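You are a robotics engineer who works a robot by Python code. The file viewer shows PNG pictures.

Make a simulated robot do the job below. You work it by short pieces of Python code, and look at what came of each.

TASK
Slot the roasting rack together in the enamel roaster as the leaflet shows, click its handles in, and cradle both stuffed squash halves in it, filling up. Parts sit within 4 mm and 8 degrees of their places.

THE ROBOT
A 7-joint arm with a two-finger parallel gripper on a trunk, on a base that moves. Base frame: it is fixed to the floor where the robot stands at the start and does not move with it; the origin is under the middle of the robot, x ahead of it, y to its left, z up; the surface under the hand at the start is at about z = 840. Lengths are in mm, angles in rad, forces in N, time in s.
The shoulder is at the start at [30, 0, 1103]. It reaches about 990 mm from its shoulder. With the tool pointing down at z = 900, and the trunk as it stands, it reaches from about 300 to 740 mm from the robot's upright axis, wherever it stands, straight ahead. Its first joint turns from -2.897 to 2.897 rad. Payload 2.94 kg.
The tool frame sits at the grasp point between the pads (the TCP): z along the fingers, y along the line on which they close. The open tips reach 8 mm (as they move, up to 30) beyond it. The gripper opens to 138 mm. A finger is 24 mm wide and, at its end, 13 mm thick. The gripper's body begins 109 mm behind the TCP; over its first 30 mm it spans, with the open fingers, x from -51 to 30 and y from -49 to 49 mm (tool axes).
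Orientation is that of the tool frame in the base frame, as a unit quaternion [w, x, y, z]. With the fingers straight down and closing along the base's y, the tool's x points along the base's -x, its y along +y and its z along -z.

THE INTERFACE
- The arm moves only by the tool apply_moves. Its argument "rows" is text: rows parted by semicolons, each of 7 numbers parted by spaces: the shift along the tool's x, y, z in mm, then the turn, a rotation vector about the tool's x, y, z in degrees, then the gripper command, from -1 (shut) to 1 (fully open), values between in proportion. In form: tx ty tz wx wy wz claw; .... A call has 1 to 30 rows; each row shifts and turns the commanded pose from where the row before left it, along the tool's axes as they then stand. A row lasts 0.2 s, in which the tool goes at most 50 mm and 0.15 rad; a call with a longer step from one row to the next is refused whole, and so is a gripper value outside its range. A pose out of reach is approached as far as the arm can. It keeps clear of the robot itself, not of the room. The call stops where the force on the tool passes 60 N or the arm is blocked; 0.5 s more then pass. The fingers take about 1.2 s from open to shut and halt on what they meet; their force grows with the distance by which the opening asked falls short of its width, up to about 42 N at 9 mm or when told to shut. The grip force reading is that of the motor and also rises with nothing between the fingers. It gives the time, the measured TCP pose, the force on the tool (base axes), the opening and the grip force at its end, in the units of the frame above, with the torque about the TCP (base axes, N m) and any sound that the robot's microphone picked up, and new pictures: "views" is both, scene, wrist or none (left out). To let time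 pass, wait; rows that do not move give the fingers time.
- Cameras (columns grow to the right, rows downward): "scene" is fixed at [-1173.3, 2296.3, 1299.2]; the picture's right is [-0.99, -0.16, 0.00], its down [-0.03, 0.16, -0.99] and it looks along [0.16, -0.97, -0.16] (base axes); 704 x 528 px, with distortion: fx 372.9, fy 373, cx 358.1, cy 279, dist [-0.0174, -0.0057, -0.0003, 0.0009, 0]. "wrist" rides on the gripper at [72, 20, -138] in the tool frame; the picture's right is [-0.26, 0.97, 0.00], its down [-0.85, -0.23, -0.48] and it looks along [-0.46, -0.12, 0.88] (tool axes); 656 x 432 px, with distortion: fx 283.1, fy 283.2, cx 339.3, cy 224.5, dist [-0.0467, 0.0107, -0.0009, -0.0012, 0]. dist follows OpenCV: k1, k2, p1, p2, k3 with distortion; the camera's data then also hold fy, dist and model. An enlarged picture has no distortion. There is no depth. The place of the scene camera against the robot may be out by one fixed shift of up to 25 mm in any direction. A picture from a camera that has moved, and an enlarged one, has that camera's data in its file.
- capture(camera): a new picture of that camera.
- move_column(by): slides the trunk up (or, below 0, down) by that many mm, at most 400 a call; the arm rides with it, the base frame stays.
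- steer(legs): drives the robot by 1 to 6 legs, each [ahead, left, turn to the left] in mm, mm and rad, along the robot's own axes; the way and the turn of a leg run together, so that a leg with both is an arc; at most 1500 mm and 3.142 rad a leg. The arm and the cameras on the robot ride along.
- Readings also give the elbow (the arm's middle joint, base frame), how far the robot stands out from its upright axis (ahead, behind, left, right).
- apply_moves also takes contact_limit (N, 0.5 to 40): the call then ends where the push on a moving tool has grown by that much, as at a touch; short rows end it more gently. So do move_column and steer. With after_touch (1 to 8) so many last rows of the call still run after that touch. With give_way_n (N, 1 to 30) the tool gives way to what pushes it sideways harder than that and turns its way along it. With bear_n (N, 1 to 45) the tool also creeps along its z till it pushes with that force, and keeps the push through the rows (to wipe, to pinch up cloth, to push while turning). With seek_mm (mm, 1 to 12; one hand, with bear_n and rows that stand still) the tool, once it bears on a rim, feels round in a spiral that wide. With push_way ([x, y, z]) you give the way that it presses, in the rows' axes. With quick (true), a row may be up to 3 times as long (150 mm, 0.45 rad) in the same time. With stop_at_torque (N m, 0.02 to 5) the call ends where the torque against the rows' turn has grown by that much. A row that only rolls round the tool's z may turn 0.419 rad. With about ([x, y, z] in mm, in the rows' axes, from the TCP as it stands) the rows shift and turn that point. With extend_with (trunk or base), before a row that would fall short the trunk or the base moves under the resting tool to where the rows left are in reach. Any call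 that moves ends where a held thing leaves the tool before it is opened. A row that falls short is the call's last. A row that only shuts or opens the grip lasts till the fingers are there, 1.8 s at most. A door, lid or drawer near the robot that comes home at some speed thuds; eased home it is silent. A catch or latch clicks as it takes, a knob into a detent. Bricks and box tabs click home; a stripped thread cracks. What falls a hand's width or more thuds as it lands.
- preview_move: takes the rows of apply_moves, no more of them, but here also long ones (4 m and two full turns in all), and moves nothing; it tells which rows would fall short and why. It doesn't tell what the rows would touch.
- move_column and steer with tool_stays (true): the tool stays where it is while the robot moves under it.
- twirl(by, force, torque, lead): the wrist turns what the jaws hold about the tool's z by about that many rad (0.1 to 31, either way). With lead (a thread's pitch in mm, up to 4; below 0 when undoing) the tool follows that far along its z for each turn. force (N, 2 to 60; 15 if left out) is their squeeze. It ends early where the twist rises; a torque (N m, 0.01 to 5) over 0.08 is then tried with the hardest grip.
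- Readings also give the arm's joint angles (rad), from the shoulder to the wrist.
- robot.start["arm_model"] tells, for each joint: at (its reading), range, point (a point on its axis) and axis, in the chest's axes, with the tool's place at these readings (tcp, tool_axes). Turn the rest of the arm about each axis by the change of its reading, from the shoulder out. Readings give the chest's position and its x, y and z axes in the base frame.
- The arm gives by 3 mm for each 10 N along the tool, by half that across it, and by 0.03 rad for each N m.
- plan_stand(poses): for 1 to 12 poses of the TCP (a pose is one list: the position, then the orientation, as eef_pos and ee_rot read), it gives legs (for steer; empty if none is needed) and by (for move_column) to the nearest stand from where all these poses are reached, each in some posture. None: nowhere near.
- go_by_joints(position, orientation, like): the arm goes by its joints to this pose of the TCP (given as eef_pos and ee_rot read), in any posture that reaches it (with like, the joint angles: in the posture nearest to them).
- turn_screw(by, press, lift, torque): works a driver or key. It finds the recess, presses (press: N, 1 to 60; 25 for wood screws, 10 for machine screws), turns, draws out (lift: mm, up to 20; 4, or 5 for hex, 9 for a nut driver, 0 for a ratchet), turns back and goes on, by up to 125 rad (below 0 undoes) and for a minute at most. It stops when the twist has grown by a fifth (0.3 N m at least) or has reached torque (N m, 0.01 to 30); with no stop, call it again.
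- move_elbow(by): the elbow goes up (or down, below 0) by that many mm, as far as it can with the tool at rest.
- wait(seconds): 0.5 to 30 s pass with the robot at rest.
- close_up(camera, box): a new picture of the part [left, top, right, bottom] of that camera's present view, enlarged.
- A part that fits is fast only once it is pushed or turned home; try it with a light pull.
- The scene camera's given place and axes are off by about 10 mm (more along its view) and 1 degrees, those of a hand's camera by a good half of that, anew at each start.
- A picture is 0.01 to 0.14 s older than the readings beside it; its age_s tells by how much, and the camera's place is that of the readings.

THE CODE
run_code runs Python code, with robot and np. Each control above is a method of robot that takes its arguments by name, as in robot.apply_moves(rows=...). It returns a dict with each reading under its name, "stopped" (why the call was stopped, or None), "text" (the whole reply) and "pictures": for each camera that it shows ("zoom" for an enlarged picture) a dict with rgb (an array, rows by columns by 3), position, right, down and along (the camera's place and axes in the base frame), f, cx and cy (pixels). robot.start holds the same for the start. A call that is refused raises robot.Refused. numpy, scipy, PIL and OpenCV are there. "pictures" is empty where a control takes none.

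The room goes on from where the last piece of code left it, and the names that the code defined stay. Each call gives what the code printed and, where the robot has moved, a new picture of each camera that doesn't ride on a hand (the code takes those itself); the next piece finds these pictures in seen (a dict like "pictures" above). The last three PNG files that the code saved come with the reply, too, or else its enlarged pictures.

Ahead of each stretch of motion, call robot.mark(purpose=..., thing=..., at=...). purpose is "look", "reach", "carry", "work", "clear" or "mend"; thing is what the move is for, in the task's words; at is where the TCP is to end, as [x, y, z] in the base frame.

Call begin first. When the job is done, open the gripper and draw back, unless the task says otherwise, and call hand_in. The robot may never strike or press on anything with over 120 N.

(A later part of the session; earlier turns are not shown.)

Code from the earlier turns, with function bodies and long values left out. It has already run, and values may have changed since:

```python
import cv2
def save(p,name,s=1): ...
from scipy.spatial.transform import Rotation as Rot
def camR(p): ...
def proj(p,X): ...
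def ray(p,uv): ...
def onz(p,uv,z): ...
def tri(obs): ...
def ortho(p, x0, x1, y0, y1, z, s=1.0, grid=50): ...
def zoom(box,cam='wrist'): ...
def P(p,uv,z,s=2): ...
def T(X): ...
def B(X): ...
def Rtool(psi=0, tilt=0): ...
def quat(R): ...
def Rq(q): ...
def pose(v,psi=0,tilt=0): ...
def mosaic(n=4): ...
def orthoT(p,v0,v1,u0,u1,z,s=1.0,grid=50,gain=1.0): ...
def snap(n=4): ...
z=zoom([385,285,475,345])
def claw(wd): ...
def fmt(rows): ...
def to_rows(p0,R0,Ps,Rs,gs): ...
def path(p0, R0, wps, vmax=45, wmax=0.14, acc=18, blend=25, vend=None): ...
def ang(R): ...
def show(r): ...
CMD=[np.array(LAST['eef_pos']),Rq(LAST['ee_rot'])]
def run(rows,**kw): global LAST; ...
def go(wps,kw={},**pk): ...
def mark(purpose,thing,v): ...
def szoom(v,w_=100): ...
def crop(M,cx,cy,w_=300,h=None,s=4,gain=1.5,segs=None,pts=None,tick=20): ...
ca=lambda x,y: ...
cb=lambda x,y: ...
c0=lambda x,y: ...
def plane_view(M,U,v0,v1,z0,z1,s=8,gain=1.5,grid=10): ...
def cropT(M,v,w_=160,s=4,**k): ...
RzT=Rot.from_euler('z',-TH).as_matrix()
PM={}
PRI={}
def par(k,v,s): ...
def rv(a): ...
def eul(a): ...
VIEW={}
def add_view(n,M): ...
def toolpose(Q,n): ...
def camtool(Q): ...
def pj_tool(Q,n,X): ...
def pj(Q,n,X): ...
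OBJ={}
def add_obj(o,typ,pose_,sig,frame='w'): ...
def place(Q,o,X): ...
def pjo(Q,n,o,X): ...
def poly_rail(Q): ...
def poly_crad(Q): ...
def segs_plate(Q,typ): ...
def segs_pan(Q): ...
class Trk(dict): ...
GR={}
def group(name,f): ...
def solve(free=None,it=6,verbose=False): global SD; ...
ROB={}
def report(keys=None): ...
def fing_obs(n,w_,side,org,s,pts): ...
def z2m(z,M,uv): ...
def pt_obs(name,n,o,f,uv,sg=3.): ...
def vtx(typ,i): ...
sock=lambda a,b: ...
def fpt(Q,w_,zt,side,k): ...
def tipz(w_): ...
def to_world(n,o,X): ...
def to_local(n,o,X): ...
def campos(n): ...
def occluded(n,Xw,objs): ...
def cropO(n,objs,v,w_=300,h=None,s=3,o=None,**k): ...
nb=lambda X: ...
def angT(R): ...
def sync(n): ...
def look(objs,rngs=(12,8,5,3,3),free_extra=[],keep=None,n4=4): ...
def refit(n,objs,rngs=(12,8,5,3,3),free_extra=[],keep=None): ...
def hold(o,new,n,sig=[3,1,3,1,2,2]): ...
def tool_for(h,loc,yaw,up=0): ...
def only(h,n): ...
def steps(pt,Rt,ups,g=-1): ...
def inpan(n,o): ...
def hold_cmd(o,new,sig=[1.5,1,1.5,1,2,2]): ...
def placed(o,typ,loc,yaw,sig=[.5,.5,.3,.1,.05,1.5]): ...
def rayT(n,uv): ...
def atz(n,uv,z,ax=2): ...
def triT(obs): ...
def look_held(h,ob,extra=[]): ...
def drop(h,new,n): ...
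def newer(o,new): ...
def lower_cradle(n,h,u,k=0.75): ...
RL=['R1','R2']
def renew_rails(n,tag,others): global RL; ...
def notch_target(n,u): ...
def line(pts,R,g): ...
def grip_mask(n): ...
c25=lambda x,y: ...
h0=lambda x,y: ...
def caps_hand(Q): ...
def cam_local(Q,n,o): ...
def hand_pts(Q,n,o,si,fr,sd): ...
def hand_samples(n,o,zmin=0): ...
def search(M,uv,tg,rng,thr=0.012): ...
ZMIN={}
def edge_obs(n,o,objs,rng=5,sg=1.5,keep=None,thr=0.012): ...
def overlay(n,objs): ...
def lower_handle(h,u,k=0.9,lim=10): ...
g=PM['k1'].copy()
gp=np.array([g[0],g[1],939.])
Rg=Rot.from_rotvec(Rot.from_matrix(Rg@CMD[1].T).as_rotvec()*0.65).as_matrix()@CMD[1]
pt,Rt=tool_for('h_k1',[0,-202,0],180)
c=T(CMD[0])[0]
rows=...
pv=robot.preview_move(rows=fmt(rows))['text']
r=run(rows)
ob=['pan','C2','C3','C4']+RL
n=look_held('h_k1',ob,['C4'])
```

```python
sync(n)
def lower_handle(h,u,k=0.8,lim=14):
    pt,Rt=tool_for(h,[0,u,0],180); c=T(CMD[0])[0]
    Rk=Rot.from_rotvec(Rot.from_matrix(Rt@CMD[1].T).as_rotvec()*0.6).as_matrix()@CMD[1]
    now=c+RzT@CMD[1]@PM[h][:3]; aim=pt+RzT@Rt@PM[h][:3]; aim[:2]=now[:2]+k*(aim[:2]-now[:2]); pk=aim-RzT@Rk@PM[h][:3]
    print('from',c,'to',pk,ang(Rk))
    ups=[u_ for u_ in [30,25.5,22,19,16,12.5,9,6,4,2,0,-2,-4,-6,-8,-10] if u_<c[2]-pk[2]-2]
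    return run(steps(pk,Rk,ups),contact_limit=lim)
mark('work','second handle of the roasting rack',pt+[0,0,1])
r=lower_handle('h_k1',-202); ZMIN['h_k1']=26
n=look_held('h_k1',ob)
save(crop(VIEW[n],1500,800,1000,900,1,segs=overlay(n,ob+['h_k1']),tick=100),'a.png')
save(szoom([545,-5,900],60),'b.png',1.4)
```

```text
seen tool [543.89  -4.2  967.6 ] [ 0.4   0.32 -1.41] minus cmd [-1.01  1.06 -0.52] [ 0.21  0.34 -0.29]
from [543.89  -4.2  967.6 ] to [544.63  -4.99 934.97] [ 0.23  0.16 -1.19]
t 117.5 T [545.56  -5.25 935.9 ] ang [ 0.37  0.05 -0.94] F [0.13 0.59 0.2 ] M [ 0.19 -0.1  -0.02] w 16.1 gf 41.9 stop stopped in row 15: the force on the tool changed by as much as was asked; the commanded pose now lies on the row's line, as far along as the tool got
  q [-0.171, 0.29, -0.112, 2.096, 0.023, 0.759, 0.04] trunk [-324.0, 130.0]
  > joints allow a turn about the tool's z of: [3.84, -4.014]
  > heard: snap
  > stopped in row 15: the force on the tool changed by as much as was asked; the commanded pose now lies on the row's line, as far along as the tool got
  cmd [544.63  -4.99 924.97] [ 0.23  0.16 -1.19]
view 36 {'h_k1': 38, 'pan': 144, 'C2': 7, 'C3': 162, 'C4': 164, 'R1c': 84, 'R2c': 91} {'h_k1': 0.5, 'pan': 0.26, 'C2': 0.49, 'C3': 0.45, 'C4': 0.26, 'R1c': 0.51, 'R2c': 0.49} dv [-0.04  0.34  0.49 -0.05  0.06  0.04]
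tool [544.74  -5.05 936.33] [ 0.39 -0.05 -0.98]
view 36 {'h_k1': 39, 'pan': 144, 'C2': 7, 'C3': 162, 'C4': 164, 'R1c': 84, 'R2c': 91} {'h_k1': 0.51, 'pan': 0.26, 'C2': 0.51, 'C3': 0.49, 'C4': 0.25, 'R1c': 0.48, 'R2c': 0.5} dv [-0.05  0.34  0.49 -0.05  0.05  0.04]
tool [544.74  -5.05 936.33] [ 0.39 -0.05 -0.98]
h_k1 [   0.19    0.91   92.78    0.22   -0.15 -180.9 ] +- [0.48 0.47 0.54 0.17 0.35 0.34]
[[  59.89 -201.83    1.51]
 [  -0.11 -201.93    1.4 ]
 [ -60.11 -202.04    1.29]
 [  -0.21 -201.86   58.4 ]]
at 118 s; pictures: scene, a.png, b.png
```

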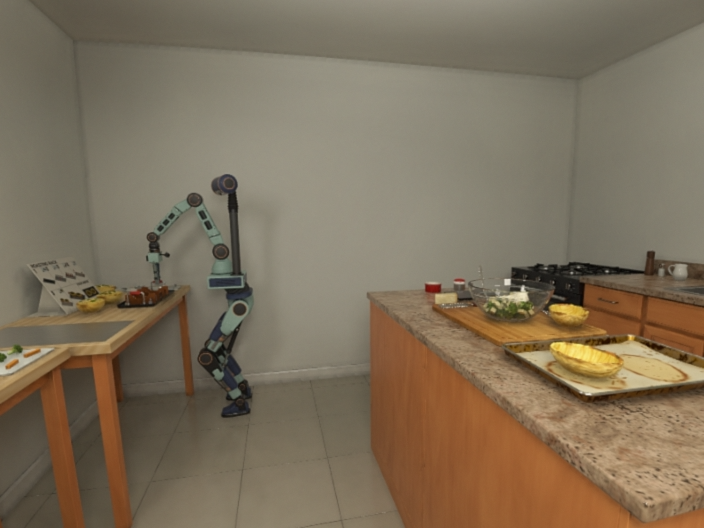

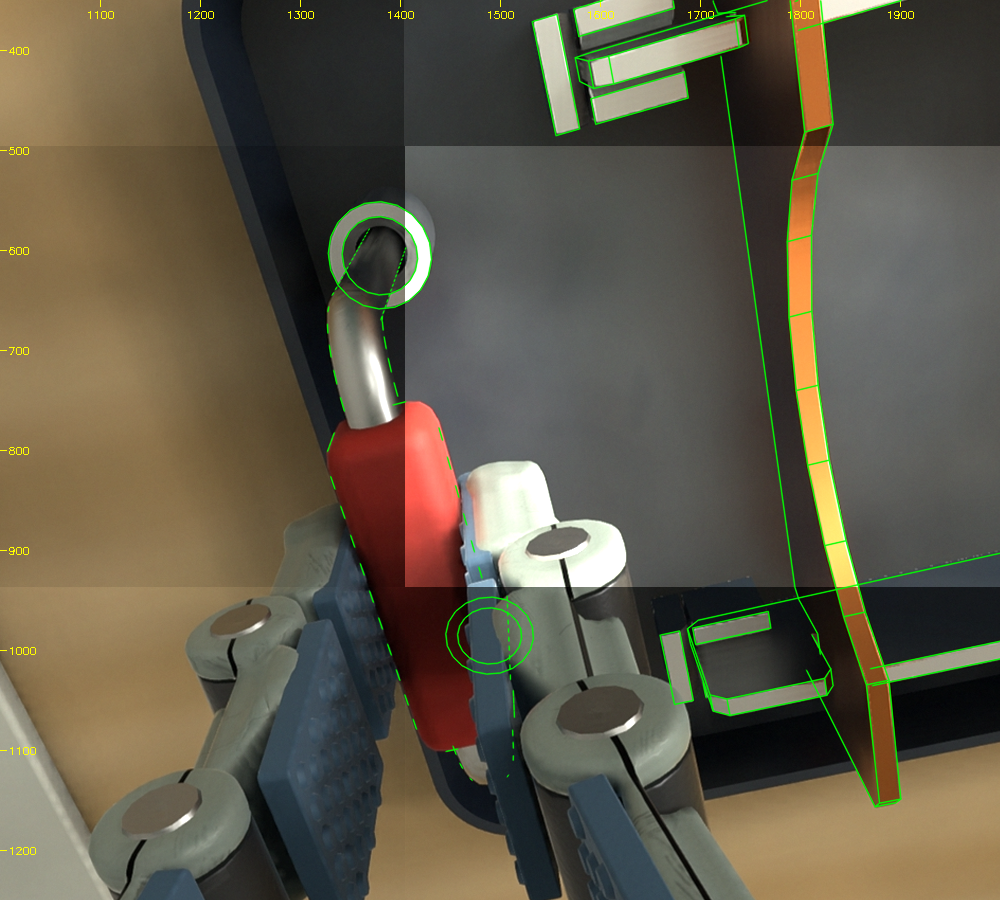

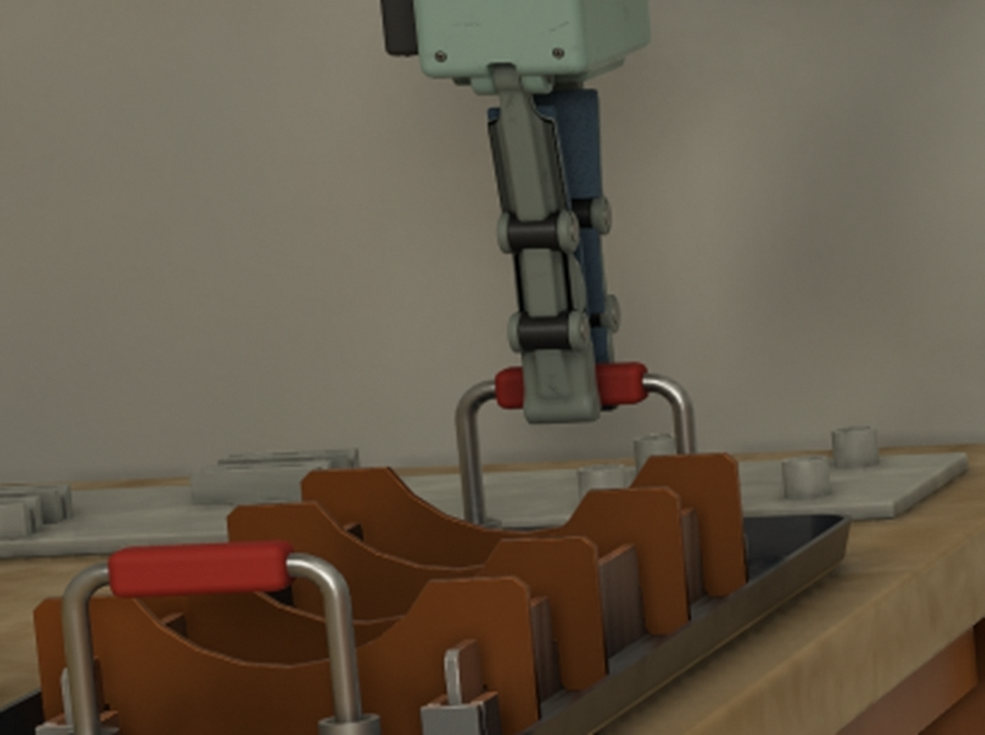

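```python
sync(n); NK=n
r=run([[0,0,-1.6,0,0,0,-1],[0,0,-1.2,0,0,0,-1]])
def bright(im,g=1.4): return np.clip(im*g,0,255).astype(np.uint8)
sm=lambda v:cv2.resize(bright(VIEW[v]['rgb']),None,fx=.25,fy=.25,interpolation=cv2.INTER_AREA)
save(np.vstack([np.hstack([sm('29'),sm('35')]),np.hstack([sm('21'),sm('10')]),np.hstack([sm('13'),sm('25')])]),'a.png')
save(szoom([730,350,880],60),'b.png',2)
```

```text
seen tool [544.74  -5.05 936.33] [ 0.39 -0.05 -0.98] minus cmd [ 0.11 -0.06 11.36] [ 0.16 -0.21  0.22]
t 118.1 T [545.56  -5.25 935.9 ] ang [ 0.37  0.05 -0.94] F [ 0.75  2.39 -8.1 ] M [ 0.2  -0.18  0.  ] w 16.1 gf 42.2 stop None
  q [-0.169, 0.288, -0.112, 2.098, 0.024, 0.759, 0.038] trunk [-324.0, 130.0]
  > joints allow a turn about the tool's z of: [3.84, -4.014]
  cmd [544.74  -5.   939.13] [ 0.39 -0.05 -0.98]
at 118 s; pictures: scene, a.png, b.png
```

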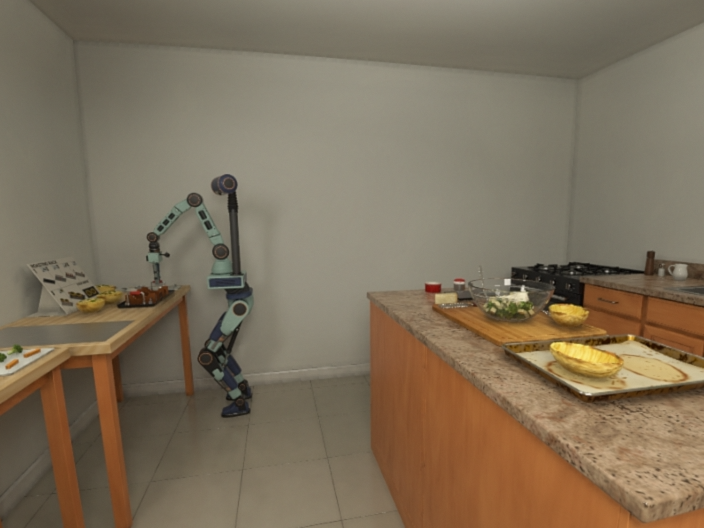

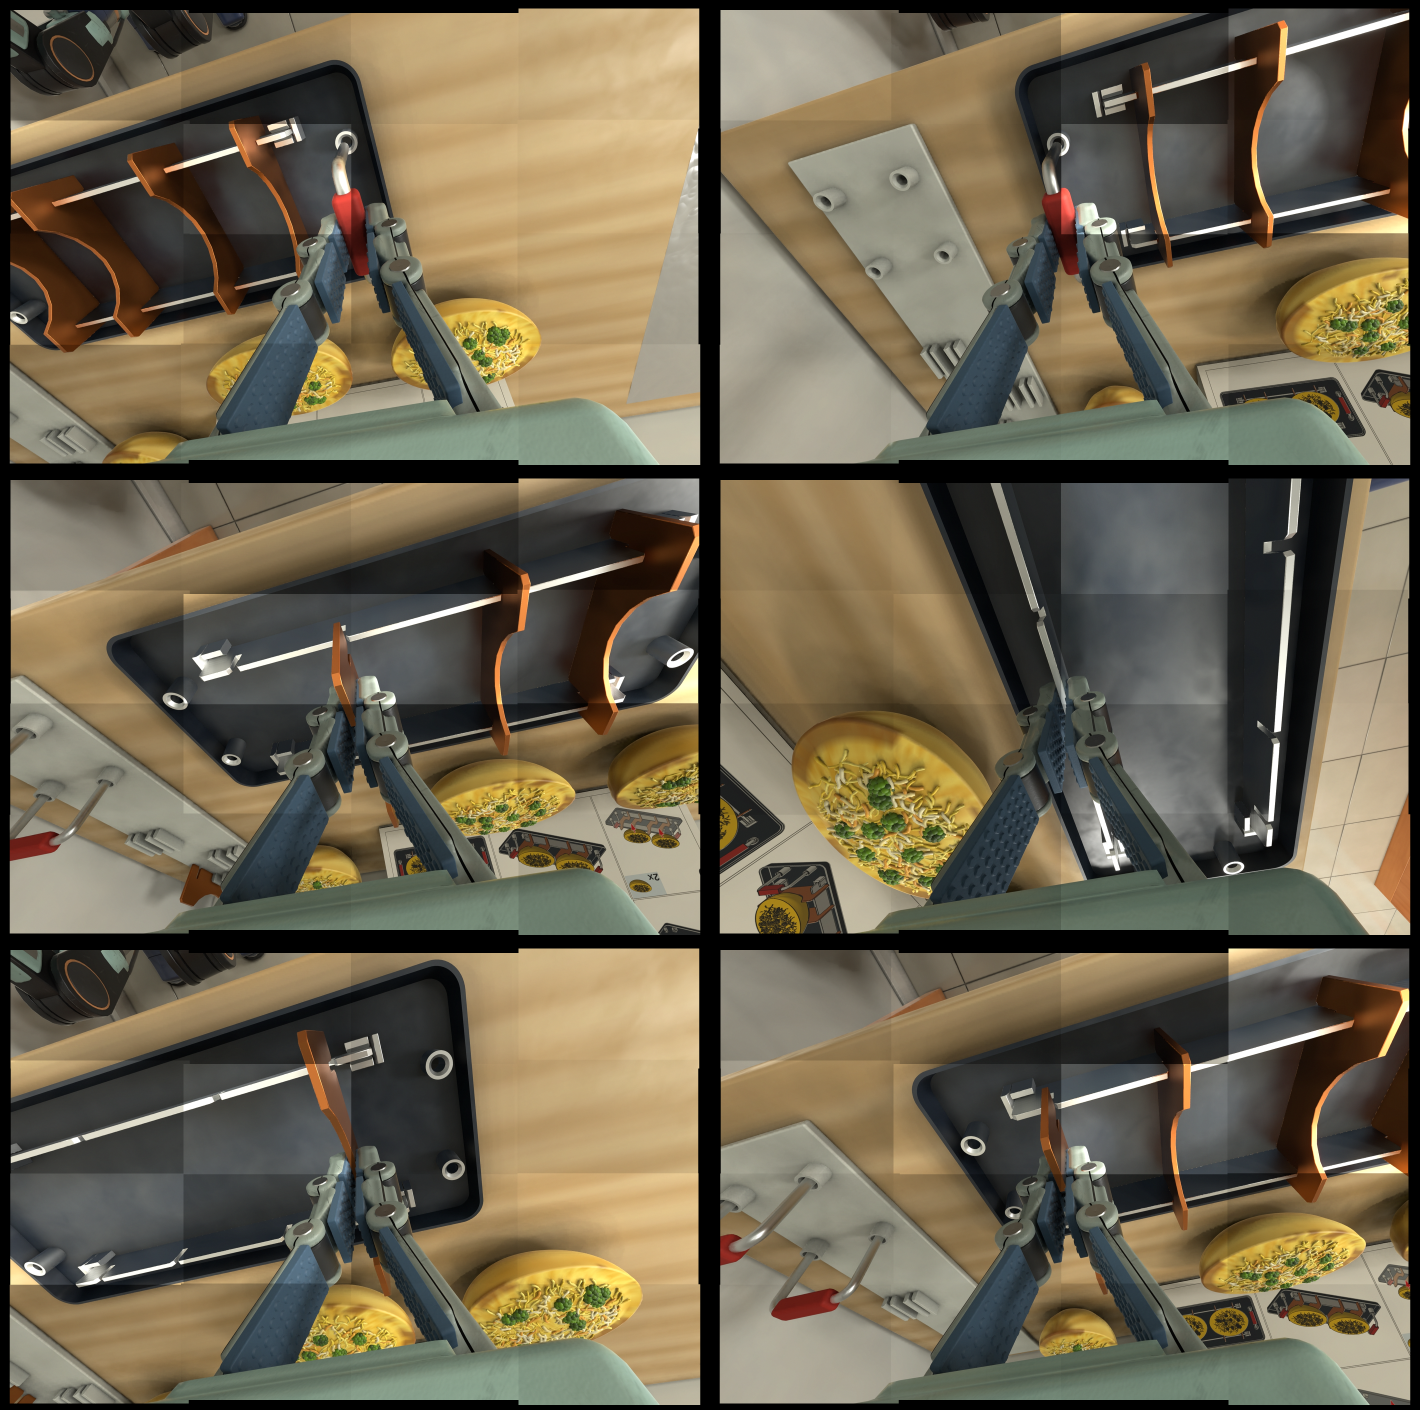

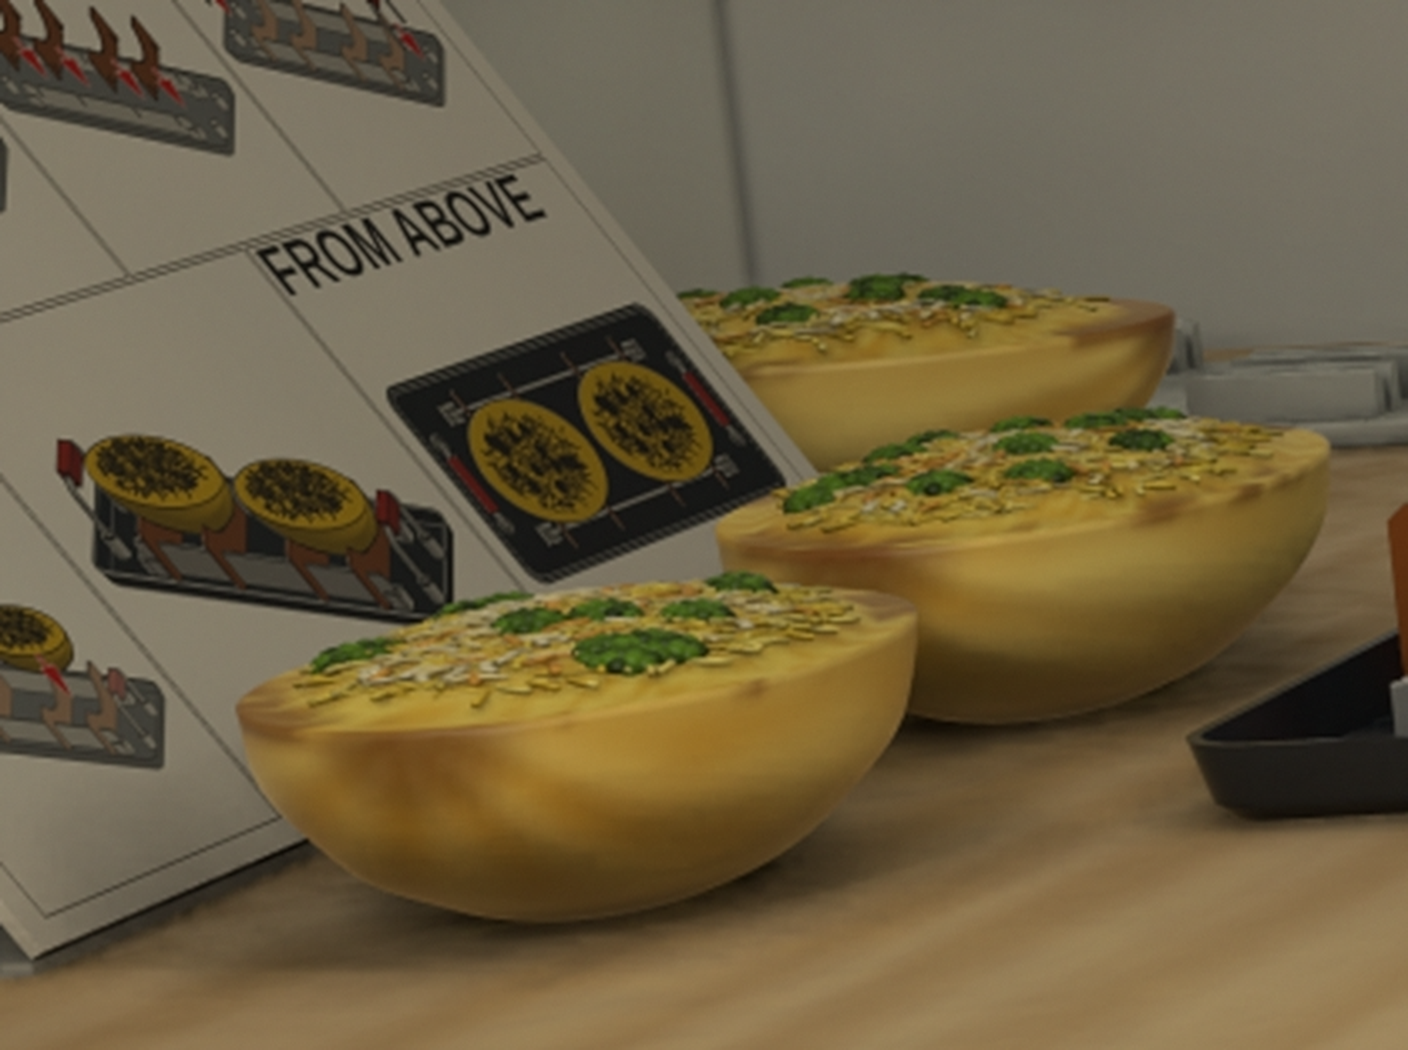

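```python
par('dsq',[86,58,50],[5,5,6])
def sq_pts(Q,n,o,kind,th):
    ax=Q['dsq']; c=cam_local(Q,n,o)/ax; d2=c@c; cen=c/d2; rad=np.sqrt(1-1/d2); e1=np.cross(c,[0,0,1.]); e1/=np.linalg.norm(e1); e2=np.cross(c,e1); e2/=np.linalg.norm(e2)
    cs,sn=np.cos(th)[:,None],np.sin(th)[:,None]
    X=np.where(kind[:,None]==0,cs*[1,0,0]+sn*[0,1,0],cen+rad*(cs*e1+sn*e2))*ax; t=np.where(kind[:,None]==0,-sn*[1,0,0]+cs*[0,1,0],-sn*e1+cs*e2)*ax
    return X,t/np.linalg.norm(t,axis=1)[:,None]
def sq_samples(n,o,allrim=False):
    th=np.tile(np.arange(120)*np.pi/60,2); kind=np.repeat([0,1],120); X,t=sq_pts(PM,n,o,kind,th); ax=PM['dsq']; c=cam_local(PM,n,o)
    ok=np.where(kind==0,allrim|((X/ax)@(c/ax)<1),(X[:,2]<-.5))
    return kind[ok],th[ok]
_eo2=edge_obs
def edge_obs(n,o,objs,rng=5,sg=1.5,keep=None,thr=0.012):
    if OBJ[o][0]!='sq': return _eo2(n,o,objs,rng,sg,keep,thr)
    M=VIEW[n]; kind,th=sq_samples(n,o); X,t=sq_pts(PM,n,o,kind,th); uv=pjo(PM,n,o,X); tg=pjo(PM,n,o,X+t)-uv; tg/=np.linalg.norm(tg,axis=1)[:,None]
    if 'mask' not in M: M['mask']=grip_mask(n)
    Hh,Ww=M['mask'].shape; ok=(uv[:,0]>12)&(uv[:,0]<Ww-12)&(uv[:,1]>12)&(uv[:,1]<Hh-12)
    ok[ok]=M['mask'][uv[ok,1].astype(int),uv[ok,0].astype(int)]==0
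    name=f'e{n}_{o}'; GR.pop(name,None)
    if ok.sum()<3: return 0
    k,m,nr=search(M,uv[ok],tg[ok],rng)
    if k.sum()<3: return 0
    kind,th,m,nr=kind[ok][k],th[ok][k],m[k],nr[k]
    group(name,lambda Q:((pjo(Q,n,o,sq_pts(Q,n,o,kind,th)[0])-m)*nr).sum(1)/3); ROB[name]=max(.8,rng/6); return len(th)
_ov2=overlay
def overlay(n,objs):
    out=_ov2(n,[o for o in objs if OBJ[o][0]!='sq'])
    for o in objs:
        if OBJ[o][0]=='sq':
            X,t=sq_pts(PM,n,o,*sq_samples(n,o,True)); out+=list(zip(pjo(PM,n,o,X-t),pjo(PM,n,o,X+t)))
    return out
print(atz('29',np.array([207,380])*4,890),atz('29',np.array([352,372])*4,890),atz('29',np.array([392,362])*4,890),atz('29',np.array([539,336])*4,890))
a=(atz('29',np.array([207,384])*4,890)+atz('29',np.array([352,372])*4,890))/2; b=(atz('29',np.array([392,362])*4,890)+atz('29',np.array([539,336])*4,890))/2
add_obj('s1','sq',[738,a[1],890,90,0,0],[15,15,8,15,5,5]); add_obj('s2','sq',[745,b[1],890,90,0,0],[15,15,8,15,5,5])
SV=['0','1','5','9','10','13','21','25','29','30','35']
for rng in (30,22,15,10,7,5):
    cnt=[edge_obs(v,o,[],rng=rng if v not in ('0','1') else max(4,rng*.6)) for v in SV for o in ('s1','s2') if not (o=='s2' and v in ('5','9','10'))]
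    solve(['s1','s2','dsq'])
print(cnt); report(['s1','s2','dsq']); print({k:round(float(np.median(abs(GR[k][0](PM)))*3),2) for k in GR if '_s' in k})
save(cropO('29',['s1','s2'],[738,350,890],1500,600,.93),'a.png')
save(cropO('9',['s1'],[738,245,890],900,900,1.1),'b.png')
save(cropO('25',['s1'],[738,255,885],800,500,1.5),'c.png')
```

```text
[707.29 169.93 890.  ] [739.81 334.56 890.  ] [736.07 382.06 890.  ] [739.46 540.14 890.  ]
[34, 0, 64, 22, 95, 74, 74, 7, 50, 74, 70, 124, 23, 54, 54, 26, 43, 78, 0]
s1 [732.35 249.36 893.86  87.21  -0.05  -0.28] +- [0.14 0.07 0.15 0.2  0.1  0.2 ]
s2 [746.23 465.56 889.4   79.93   5.04  -1.37] +- [0.22 0.15 0.23 0.31 0.13 0.31]
dsq [85.41 59.65 57.89] +- [0.08 0.18 0.25]
{'e0_s1': 0.58, 'e1_s1': 0.71, 'e1_s2': 1.95, 'e5_s1': 1.54, 'e9_s1': 0.59, 'e10_s1': 0.95, 'e13_s1': 0.86, 'e13_s2': 1.47, 'e21_s1': 1.45, 'e21_s2': 1.49, 'e25_s1': 0.68, 'e25_s2': 2.58, 'e29_s1': 0.69, 'e29_s2': 1.51, 'e30_s1': 0.78, 'e30_s2': 1.49, 'e35_s1': 1.12}
at 118 s; pictures: a.png, b.png, c.png
```

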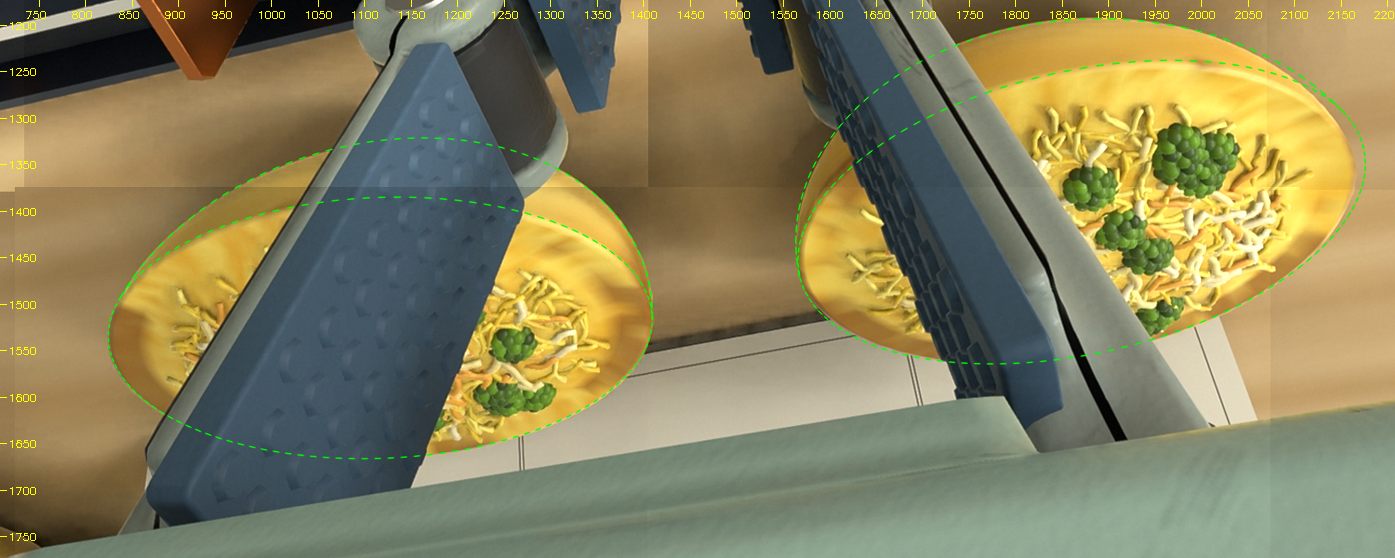

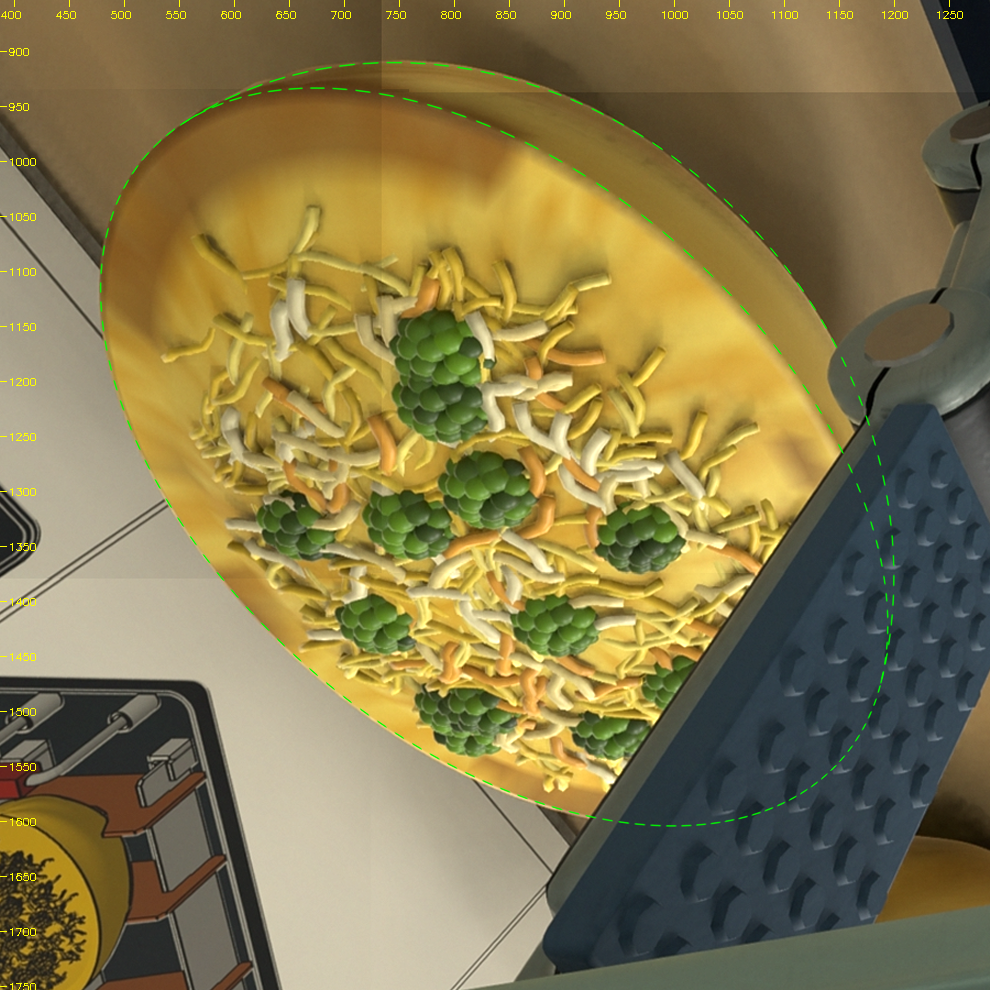

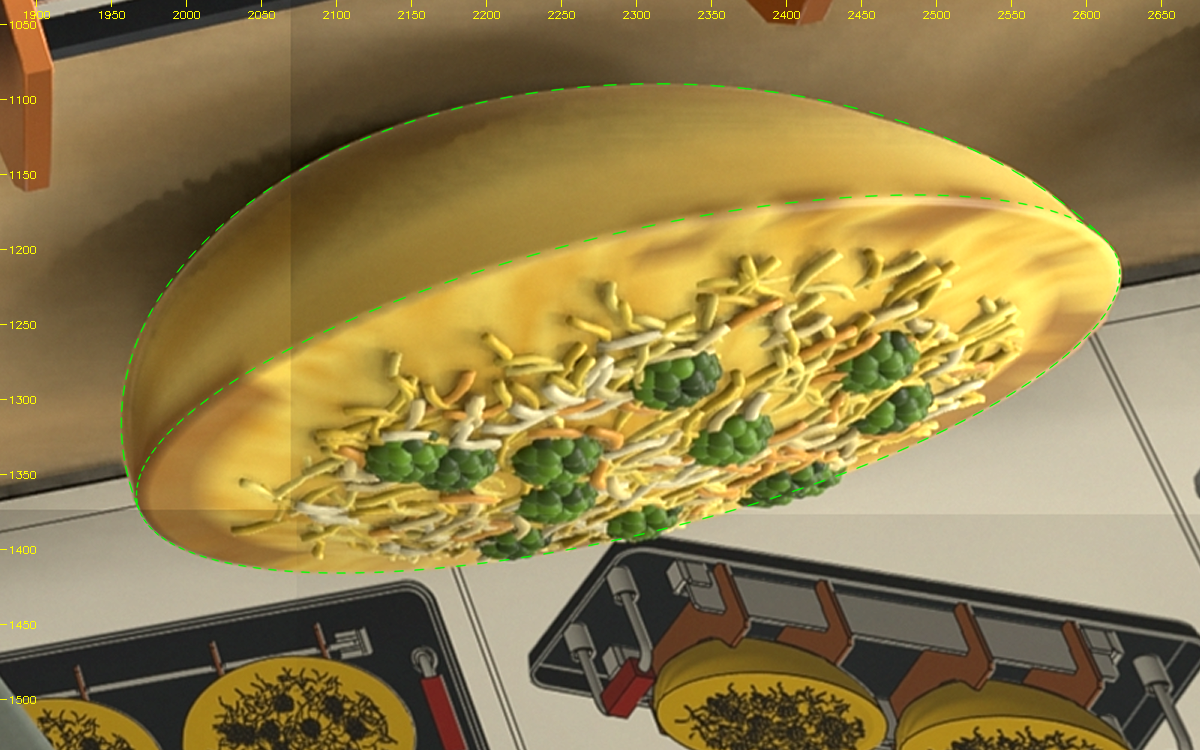

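```python
PRI['dsq']=(PM['dsq'].copy(),np.array([.1,.2,.3]))
add_obj('s2','sq',[738,461,893.9,86,0,0],[15,15,.2,15,.2,.2])
for rng in (22,15,10,7,5):
    cnt=[edge_obs(v,'s2',[],rng=rng if v not in ('0','1') else max(4,rng*.6)) for v in ('1','13','21','25','29','30')]
    solve(['s2'])
report(['s2']); print({k:round(float(np.median(abs(GR[k][0](PM)))*3),2) for k in GR if '_s2' in k})
print('leaflet foot',atz('1',np.array([811,626])*2,841),atz('2',np.array([1160,380])*2,841))
def tipz(w_): return float(30-63.6+np.sqrt(63.6**2-(w_/2+14.6-35.7)**2))
drop('h_k1','K1',NK); ZMIN['K1']=26
c=T(CMD[0])[0]
mark('clear','second handle of the roasting rack',c+[0,0,50])
r=run([[0,0,0,0,0,0,claw(34)]]+path(CMD[0],CMD[1],[(c+[0,0,52],Rtool(0),60)],acc=12,vend=12))
g=PM['s1'].copy()
mark('reach','first stuffed squash half',[g[0],g[1],895])
r=robot.steer(legs=[[-8,250,0]]); LAST=r; show(r); print(r['robot x, y, heading'],T(np.array(r['robot x, y, heading']))[0])
ob=['pan','C1','C2','C3','C4','K1','K2','s1','s2']+RL
n=look(ob,rngs=(14,10,6,4,3))
save(crop(VIEW[n],1420,940,2840,1880,.5,segs=overlay(n,ob),tick=100),'a.png')
```

```text
s2 [738.97 456.31 893.77  85.89   0.48   0.03] +- [0.24 0.24 0.16 0.51 0.16 0.15]
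{'e1_s2': 0.7, 'e13_s2': 1.62, 'e21_s2': 1.41, 'e25_s2': 20.14, 'e29_s2': 1.43, 'e30_s2': 1.26}
leaflet foot [831.19  93.95 841.  ] [830.8   94.15 841.  ]
t 120.6 T [545.66  -6.59 992.  ] ang [-0.1  -0.04 -0.22] F [-0.63  0.04 -0.2 ] M [0.01 0.02 0.  ] w 59.8 gf 0.1 stop None
  q [-0.168, 0.192, -0.113, 2.037, 0.023, 0.916, 0.045] trunk [-324.0, 130.0]
  > joints allow a turn about the tool's z of: [4.014, -3.142]
  cmd [544.74  -5.   991.13] [ 0. -0.  0.]
t 123.5 T [538.02 246.5  991.2 ] ang [-0.21 -0.06 -0.34] F [ 0.87  0.29 -1.  ] M [0.04 0.   0.03] w 59.8 gf 0.0 stop None
  q [-0.168, 0.194, -0.113, 2.037, 0.023, 0.916, 0.045] trunk [-324.0, 130.0]
[15.6, 246.4, 0.385] [106.77 222.61   0.39]
view 37 {'pan': 349, 'C1': 125, 'C2': 180, 'C3': 115, 'C4': 159, 'K1': 67, 'K2': 53, 's1': 74, 's2': 73, 'R1c': 160, 'R2c': 99} {'pan': 0.27, 'C1': 0.4, 'C2': 0.7, 'C3': 1.17, 'C4': 0.57, 'K1': 0.72, 'K2': 2.4, 's1': 0.36, 's2': 0.55, 'R1c': 0.54, 'R2c': 0.53} dv [-0.19  0.42  0.01  0.11 -0.05 -0.08]
tool [537.01 246.73 991.29] [-0.22 -0.08 -0.2 ]
at 124 s; pictures: scene, a.png
```

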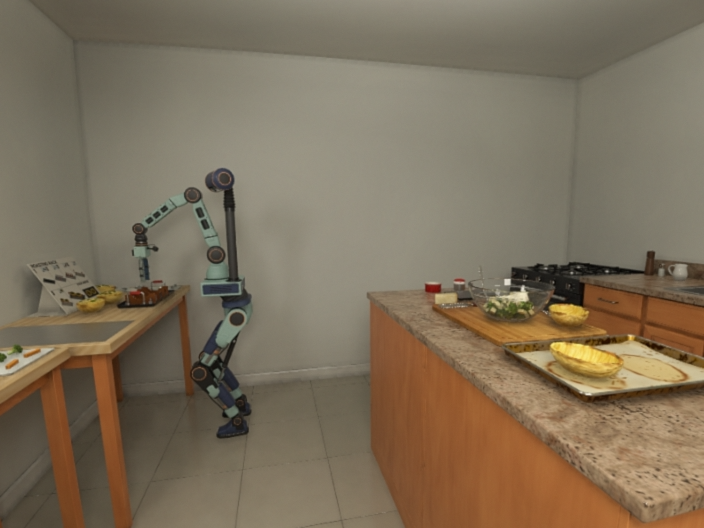

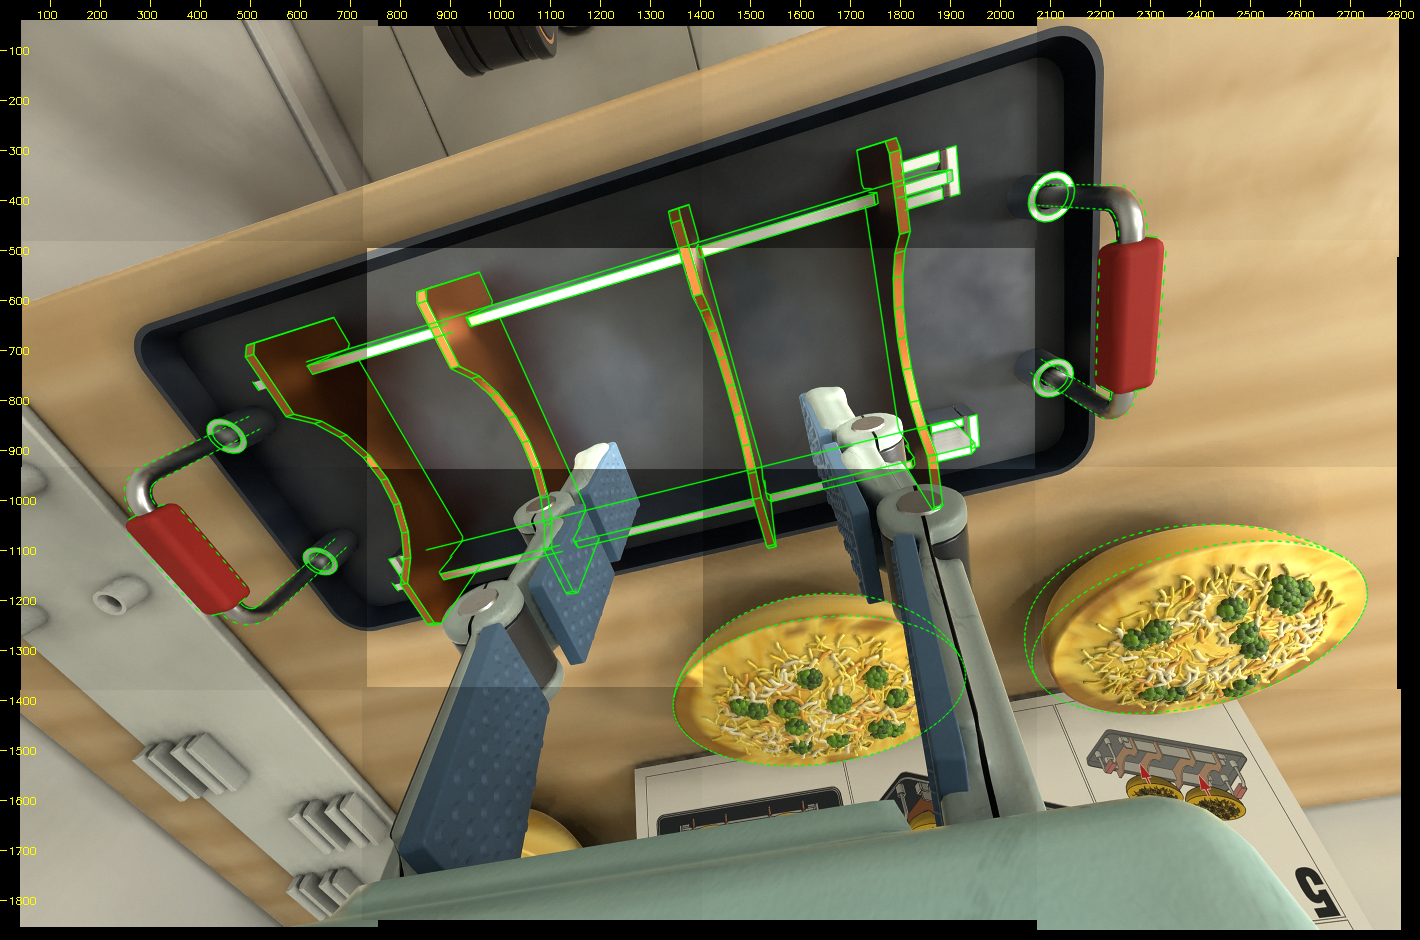

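```python
N37=n; sync(n)
DS={'s1':'dsq','s2':'dsq2','s3':'dsq3'}
par('dsq2',[81,58,57],[6,5,6]); par('dsq3',[85,59,57],[6,5,6])
def sq_pts(Q,n,o,kind,th):
    ax=Q[DS[o]]; c=cam_local(Q,n,o)/ax; d2=c@c; cen=c/d2; rad=np.sqrt(1-1/d2); e1=np.cross(c,[0,0,1.]); e1/=np.linalg.norm(e1); e2=np.cross(c,e1); e2/=np.linalg.norm(e2)
    cs,sn=np.cos(th)[:,None],np.sin(th)[:,None]
    X=np.where(kind[:,None]==0,cs*[1,0,0]+sn*[0,1,0],cen+rad*(cs*e1+sn*e2))*ax; t=np.where(kind[:,None]==0,-sn*[1,0,0]+cs*[0,1,0],-sn*e1+cs*e2)*ax
    return X,t/np.linalg.norm(t,axis=1)[:,None]
def sq_samples(n,o,allrim=False):
    th=np.tile(np.arange(120)*np.pi/60,2); kind=np.repeat([0,1],120); X,t=sq_pts(PM,n,o,kind,th); ax=PM[DS[o]]; c=cam_local(PM,n,o)
    ok=np.where(kind==0,allrim|((X/ax)@(c/ax)<1),(X[:,2]<-.5))
    return kind[ok],th[ok]
add_obj('s2','sq',[738,461,893,86,0,0],[15,15,5,15,.3,.3]); add_obj('s3','sq',[893,-20,893.9,0,0,0],[15,15,5,15,.3,.3])
for rng in (26,22,15,10,7,5):
    for v in ('1','13','21','25','29','30','37'): edge_obs(v,'s2',[],rng=rng if v not in ('0','1') else max(4,rng*.6))
    for v in ('0','1','2','3','7'): edge_obs(v,'s3',[],rng=rng if v not in ('0','1') else max(4,rng*.6))
    solve(['s2','s3','dsq2','dsq3'])
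report(['s1','dsq','s2','dsq2','s3','dsq3']); print({k:round(float(np.median(abs(GR[k][0](PM)))*3),2) for k in GR if '_s2' in k or '_s3' in k})
def topview(n,o,z=4,s=3,hw=(100,75)):
    xs=np.arange(-hw[0],hw[0],1/s); ys=np.arange(-hw[1],hw[1],1/s); XX,YY=np.meshgrid(-xs,ys)
    uv=pjo(PM,n,o,np.c_[XX.ravel(),YY.ravel(),np.full(XX.size,z)]).astype(np.float32)
    return bright(cv2.remap(VIEW[n]['rgb'],uv[:,0].reshape(XX.shape),uv[:,1].reshape(XX.shape),cv2.INTER_CUBIC))
zl=np.ascontiguousarray(z['rgb'][::-1,::-1]); src=np.float32([[55,396],[131,598],[1084,206],[1131,410]])/2-.25; dst=np.float32([[-202,-40],[-202,40],[202,-40],[202,40]])*3+[600,300]
lf=bright(cv2.warpPerspective(zl,cv2.getPerspectiveTransform(src,np.float32(dst)),(1200,600),flags=cv2.INTER_CUBIC),1.8)
save(np.vstack([np.hstack([topview('37','s2'),topview('37','s1')]),np.hstack([topview('2','s3'),topview('9','s1')])]),'a.png'); save(lf,'b.png')
save(cropO('37',['s2'],[738,460,890],900,700,1.4),'c.png')
```

```text
seen tool [537.01 246.73 991.29] [-0.22 -0.08 -0.2 ] minus cmd [ -7.73 251.73   0.16] [-0.22 -0.08 -0.2 ]
s1 [732.35 249.36 893.86  87.21  -0.05  -0.28] +- None
dsq [85.41 59.65 57.89] +- None
s2 [740.79 460.74 893.67  89.35   0.19   0.02] +- [0.23 0.15 0.21 0.45 0.15 0.23]
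dsq2 [79.75 59.43 58.12] +- [0.14 0.28 0.32]
s3 [891.68 -19.97 893.66   7.96  -0.08   0.13] +- [0.21 0.1  0.17 0.21 0.17 0.17]
dsq3 [85.32 59.65 58.58] +- [0.24 0.1  0.58]
{'e1_s2': 0.82, 'e13_s2': 1.0, 'e21_s2': 0.66, 'e25_s2': 1.3, 'e29_s2': 0.76, 'e30_s2': 0.99, 'e37_s2': 0.59, 'e0_s3': 0.55, 'e1_s3': 0.5, 'e2_s3': 0.46, 'e3_s3': 0.93, 'e7_s3': 0.89}
at 124 s; pictures: a.png, b.png, c.png
```

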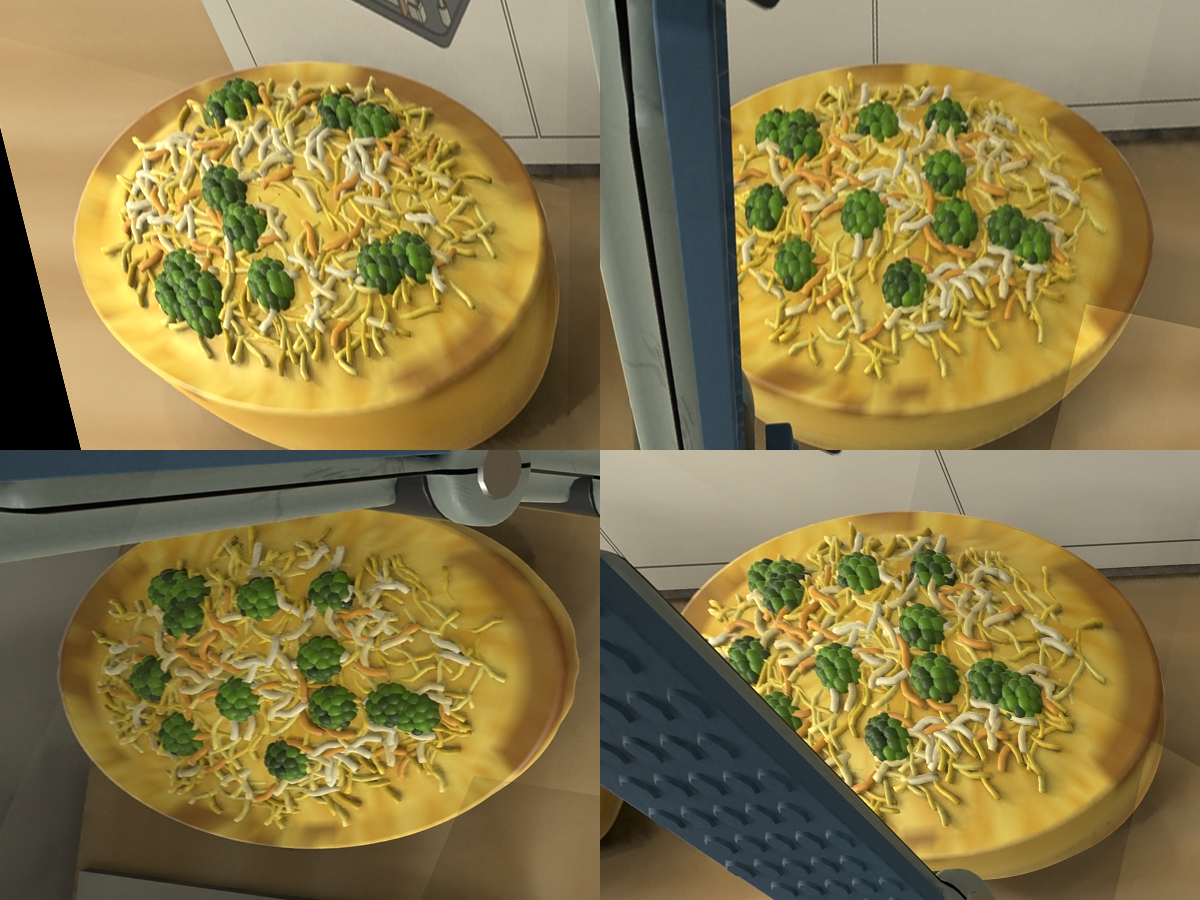

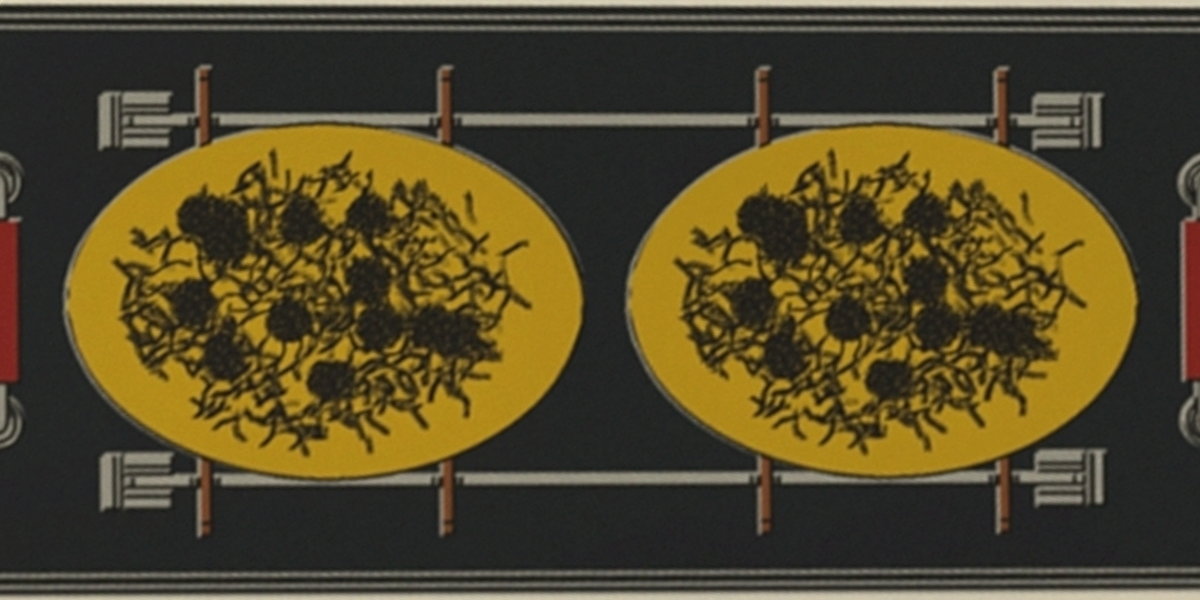

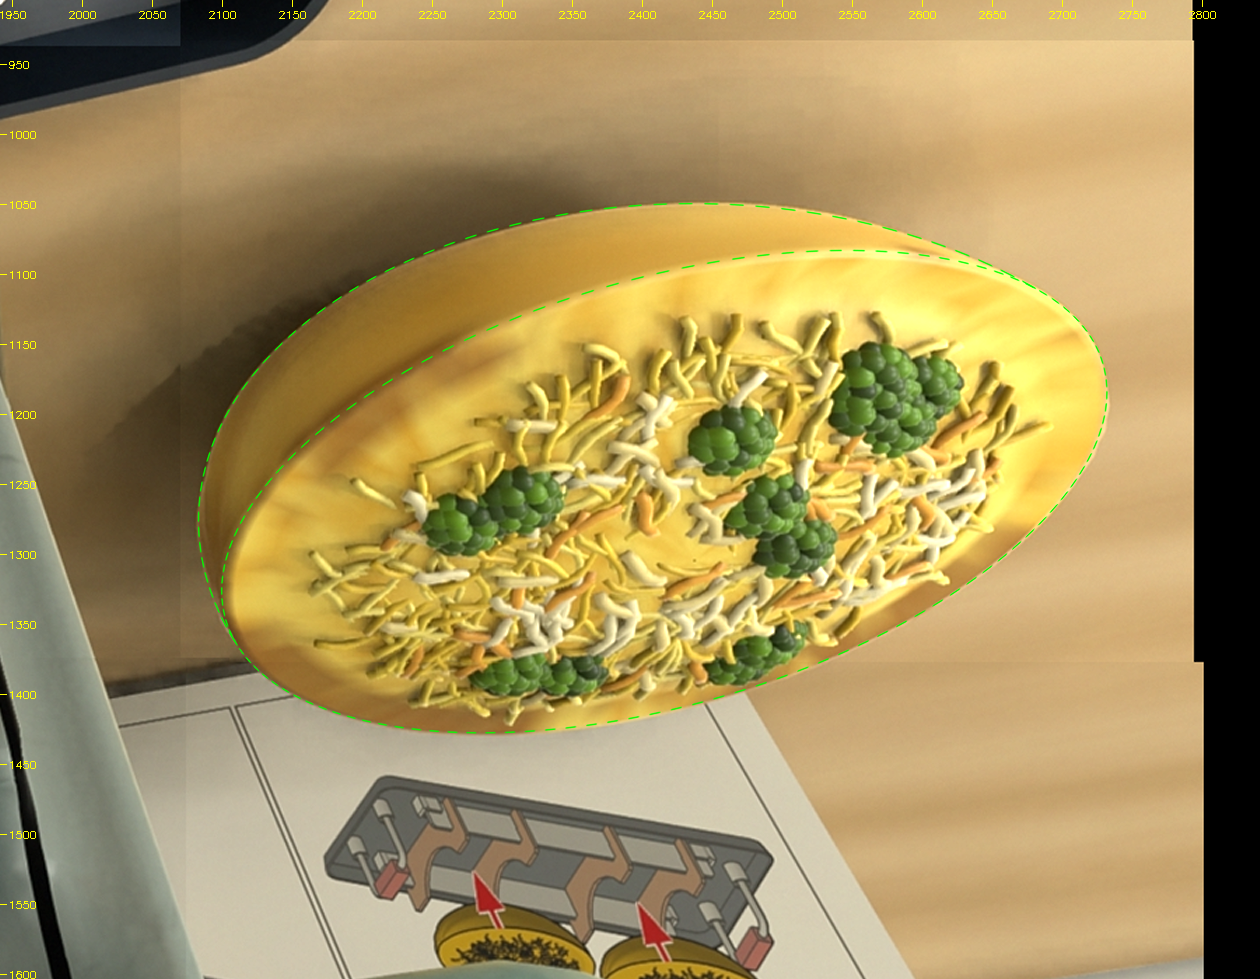

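```python
g3=PM['s3']
for tl in (22,25,28): print(tl,robot.preview_move(rows=fmt(line([[g3[0]-10,g3[1],960],[g3[0],g3[1],935],[g3[0],g3[1],895]],Rtool(8,tl),1)))['text'])
g=PM['s1'].copy(); gp=np.array([g[0],g[1],g[2]+0.5]); Rg=Rtool(g[3])
rows=path(CMD[0],CMD[1],[(gp+[-18,0,80],Rtool(g[3]-4),138),(gp+[0,0,58],Rg,138),(gp+[0,0,38],Rg,138)],acc=14,vend=10,blend=18,vmax=46)
pv=robot.preview_move(rows=fmt(rows))['text']; print(len(rows),pv); assert 'every' in pv
mark('reach','first stuffed squash half',gp)
r=run(rows)
ob=['pan','C1','C2','s1','s2']+RL
n=look(ob,rngs=(14,10,6,4,3)); sync(n); print(gp)
save(crop(VIEW[n],1420,940,2840,1880,.5,segs=overlay(n,ob),tick=100),'a.png')
save(szoom([730,250,930],80),'b.png',1.4)
```

```text
22 every row is in reach
25 every row is in reach
28 every row is in reach
15 every row is in reach
t 126.9 T [731.76 249.01 934.2 ] ang [87.12 -0.23  0.12] F [-0.5   0.09  1.2 ] M [ 0.04  0.01 -0.02] w 138.0 gf 0.1 stop None
  q [0.052, 0.756, 0.166, 1.318, -0.133, 1.079, -1.393] trunk [-324.0, 130.0]
  > joints allow a turn about the tool's z of: [5.061, -1.92]
  cmd [732.35 249.36 932.36] [87.21 -0.    0.  ]
view 38 {'pan': 28, 'C1': 36, 'C2': 123, 's1': 117, 's2': 58, 'R1c': 7, 'R2c': 41} {'pan': 0.46, 'C1': 0.77, 'C2': 0.67, 's1': 0.48, 's2': 0.51, 'R1c': 0.71, 'R2c': 0.4} dv [ 0.82 -0.55  0.31  0.08 -0.    0.03]
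tool [731.99 248.72 934.17] [87.18 -0.16  0.01]
seen tool [731.99 248.72 934.17] [87.18 -0.16  0.01] minus cmd [-0.36 -0.63  1.81] [-0.04 -0.16  0.01]
[732.35 249.36 894.36]
at 127 s; pictures: scene, a.png, b.png
```

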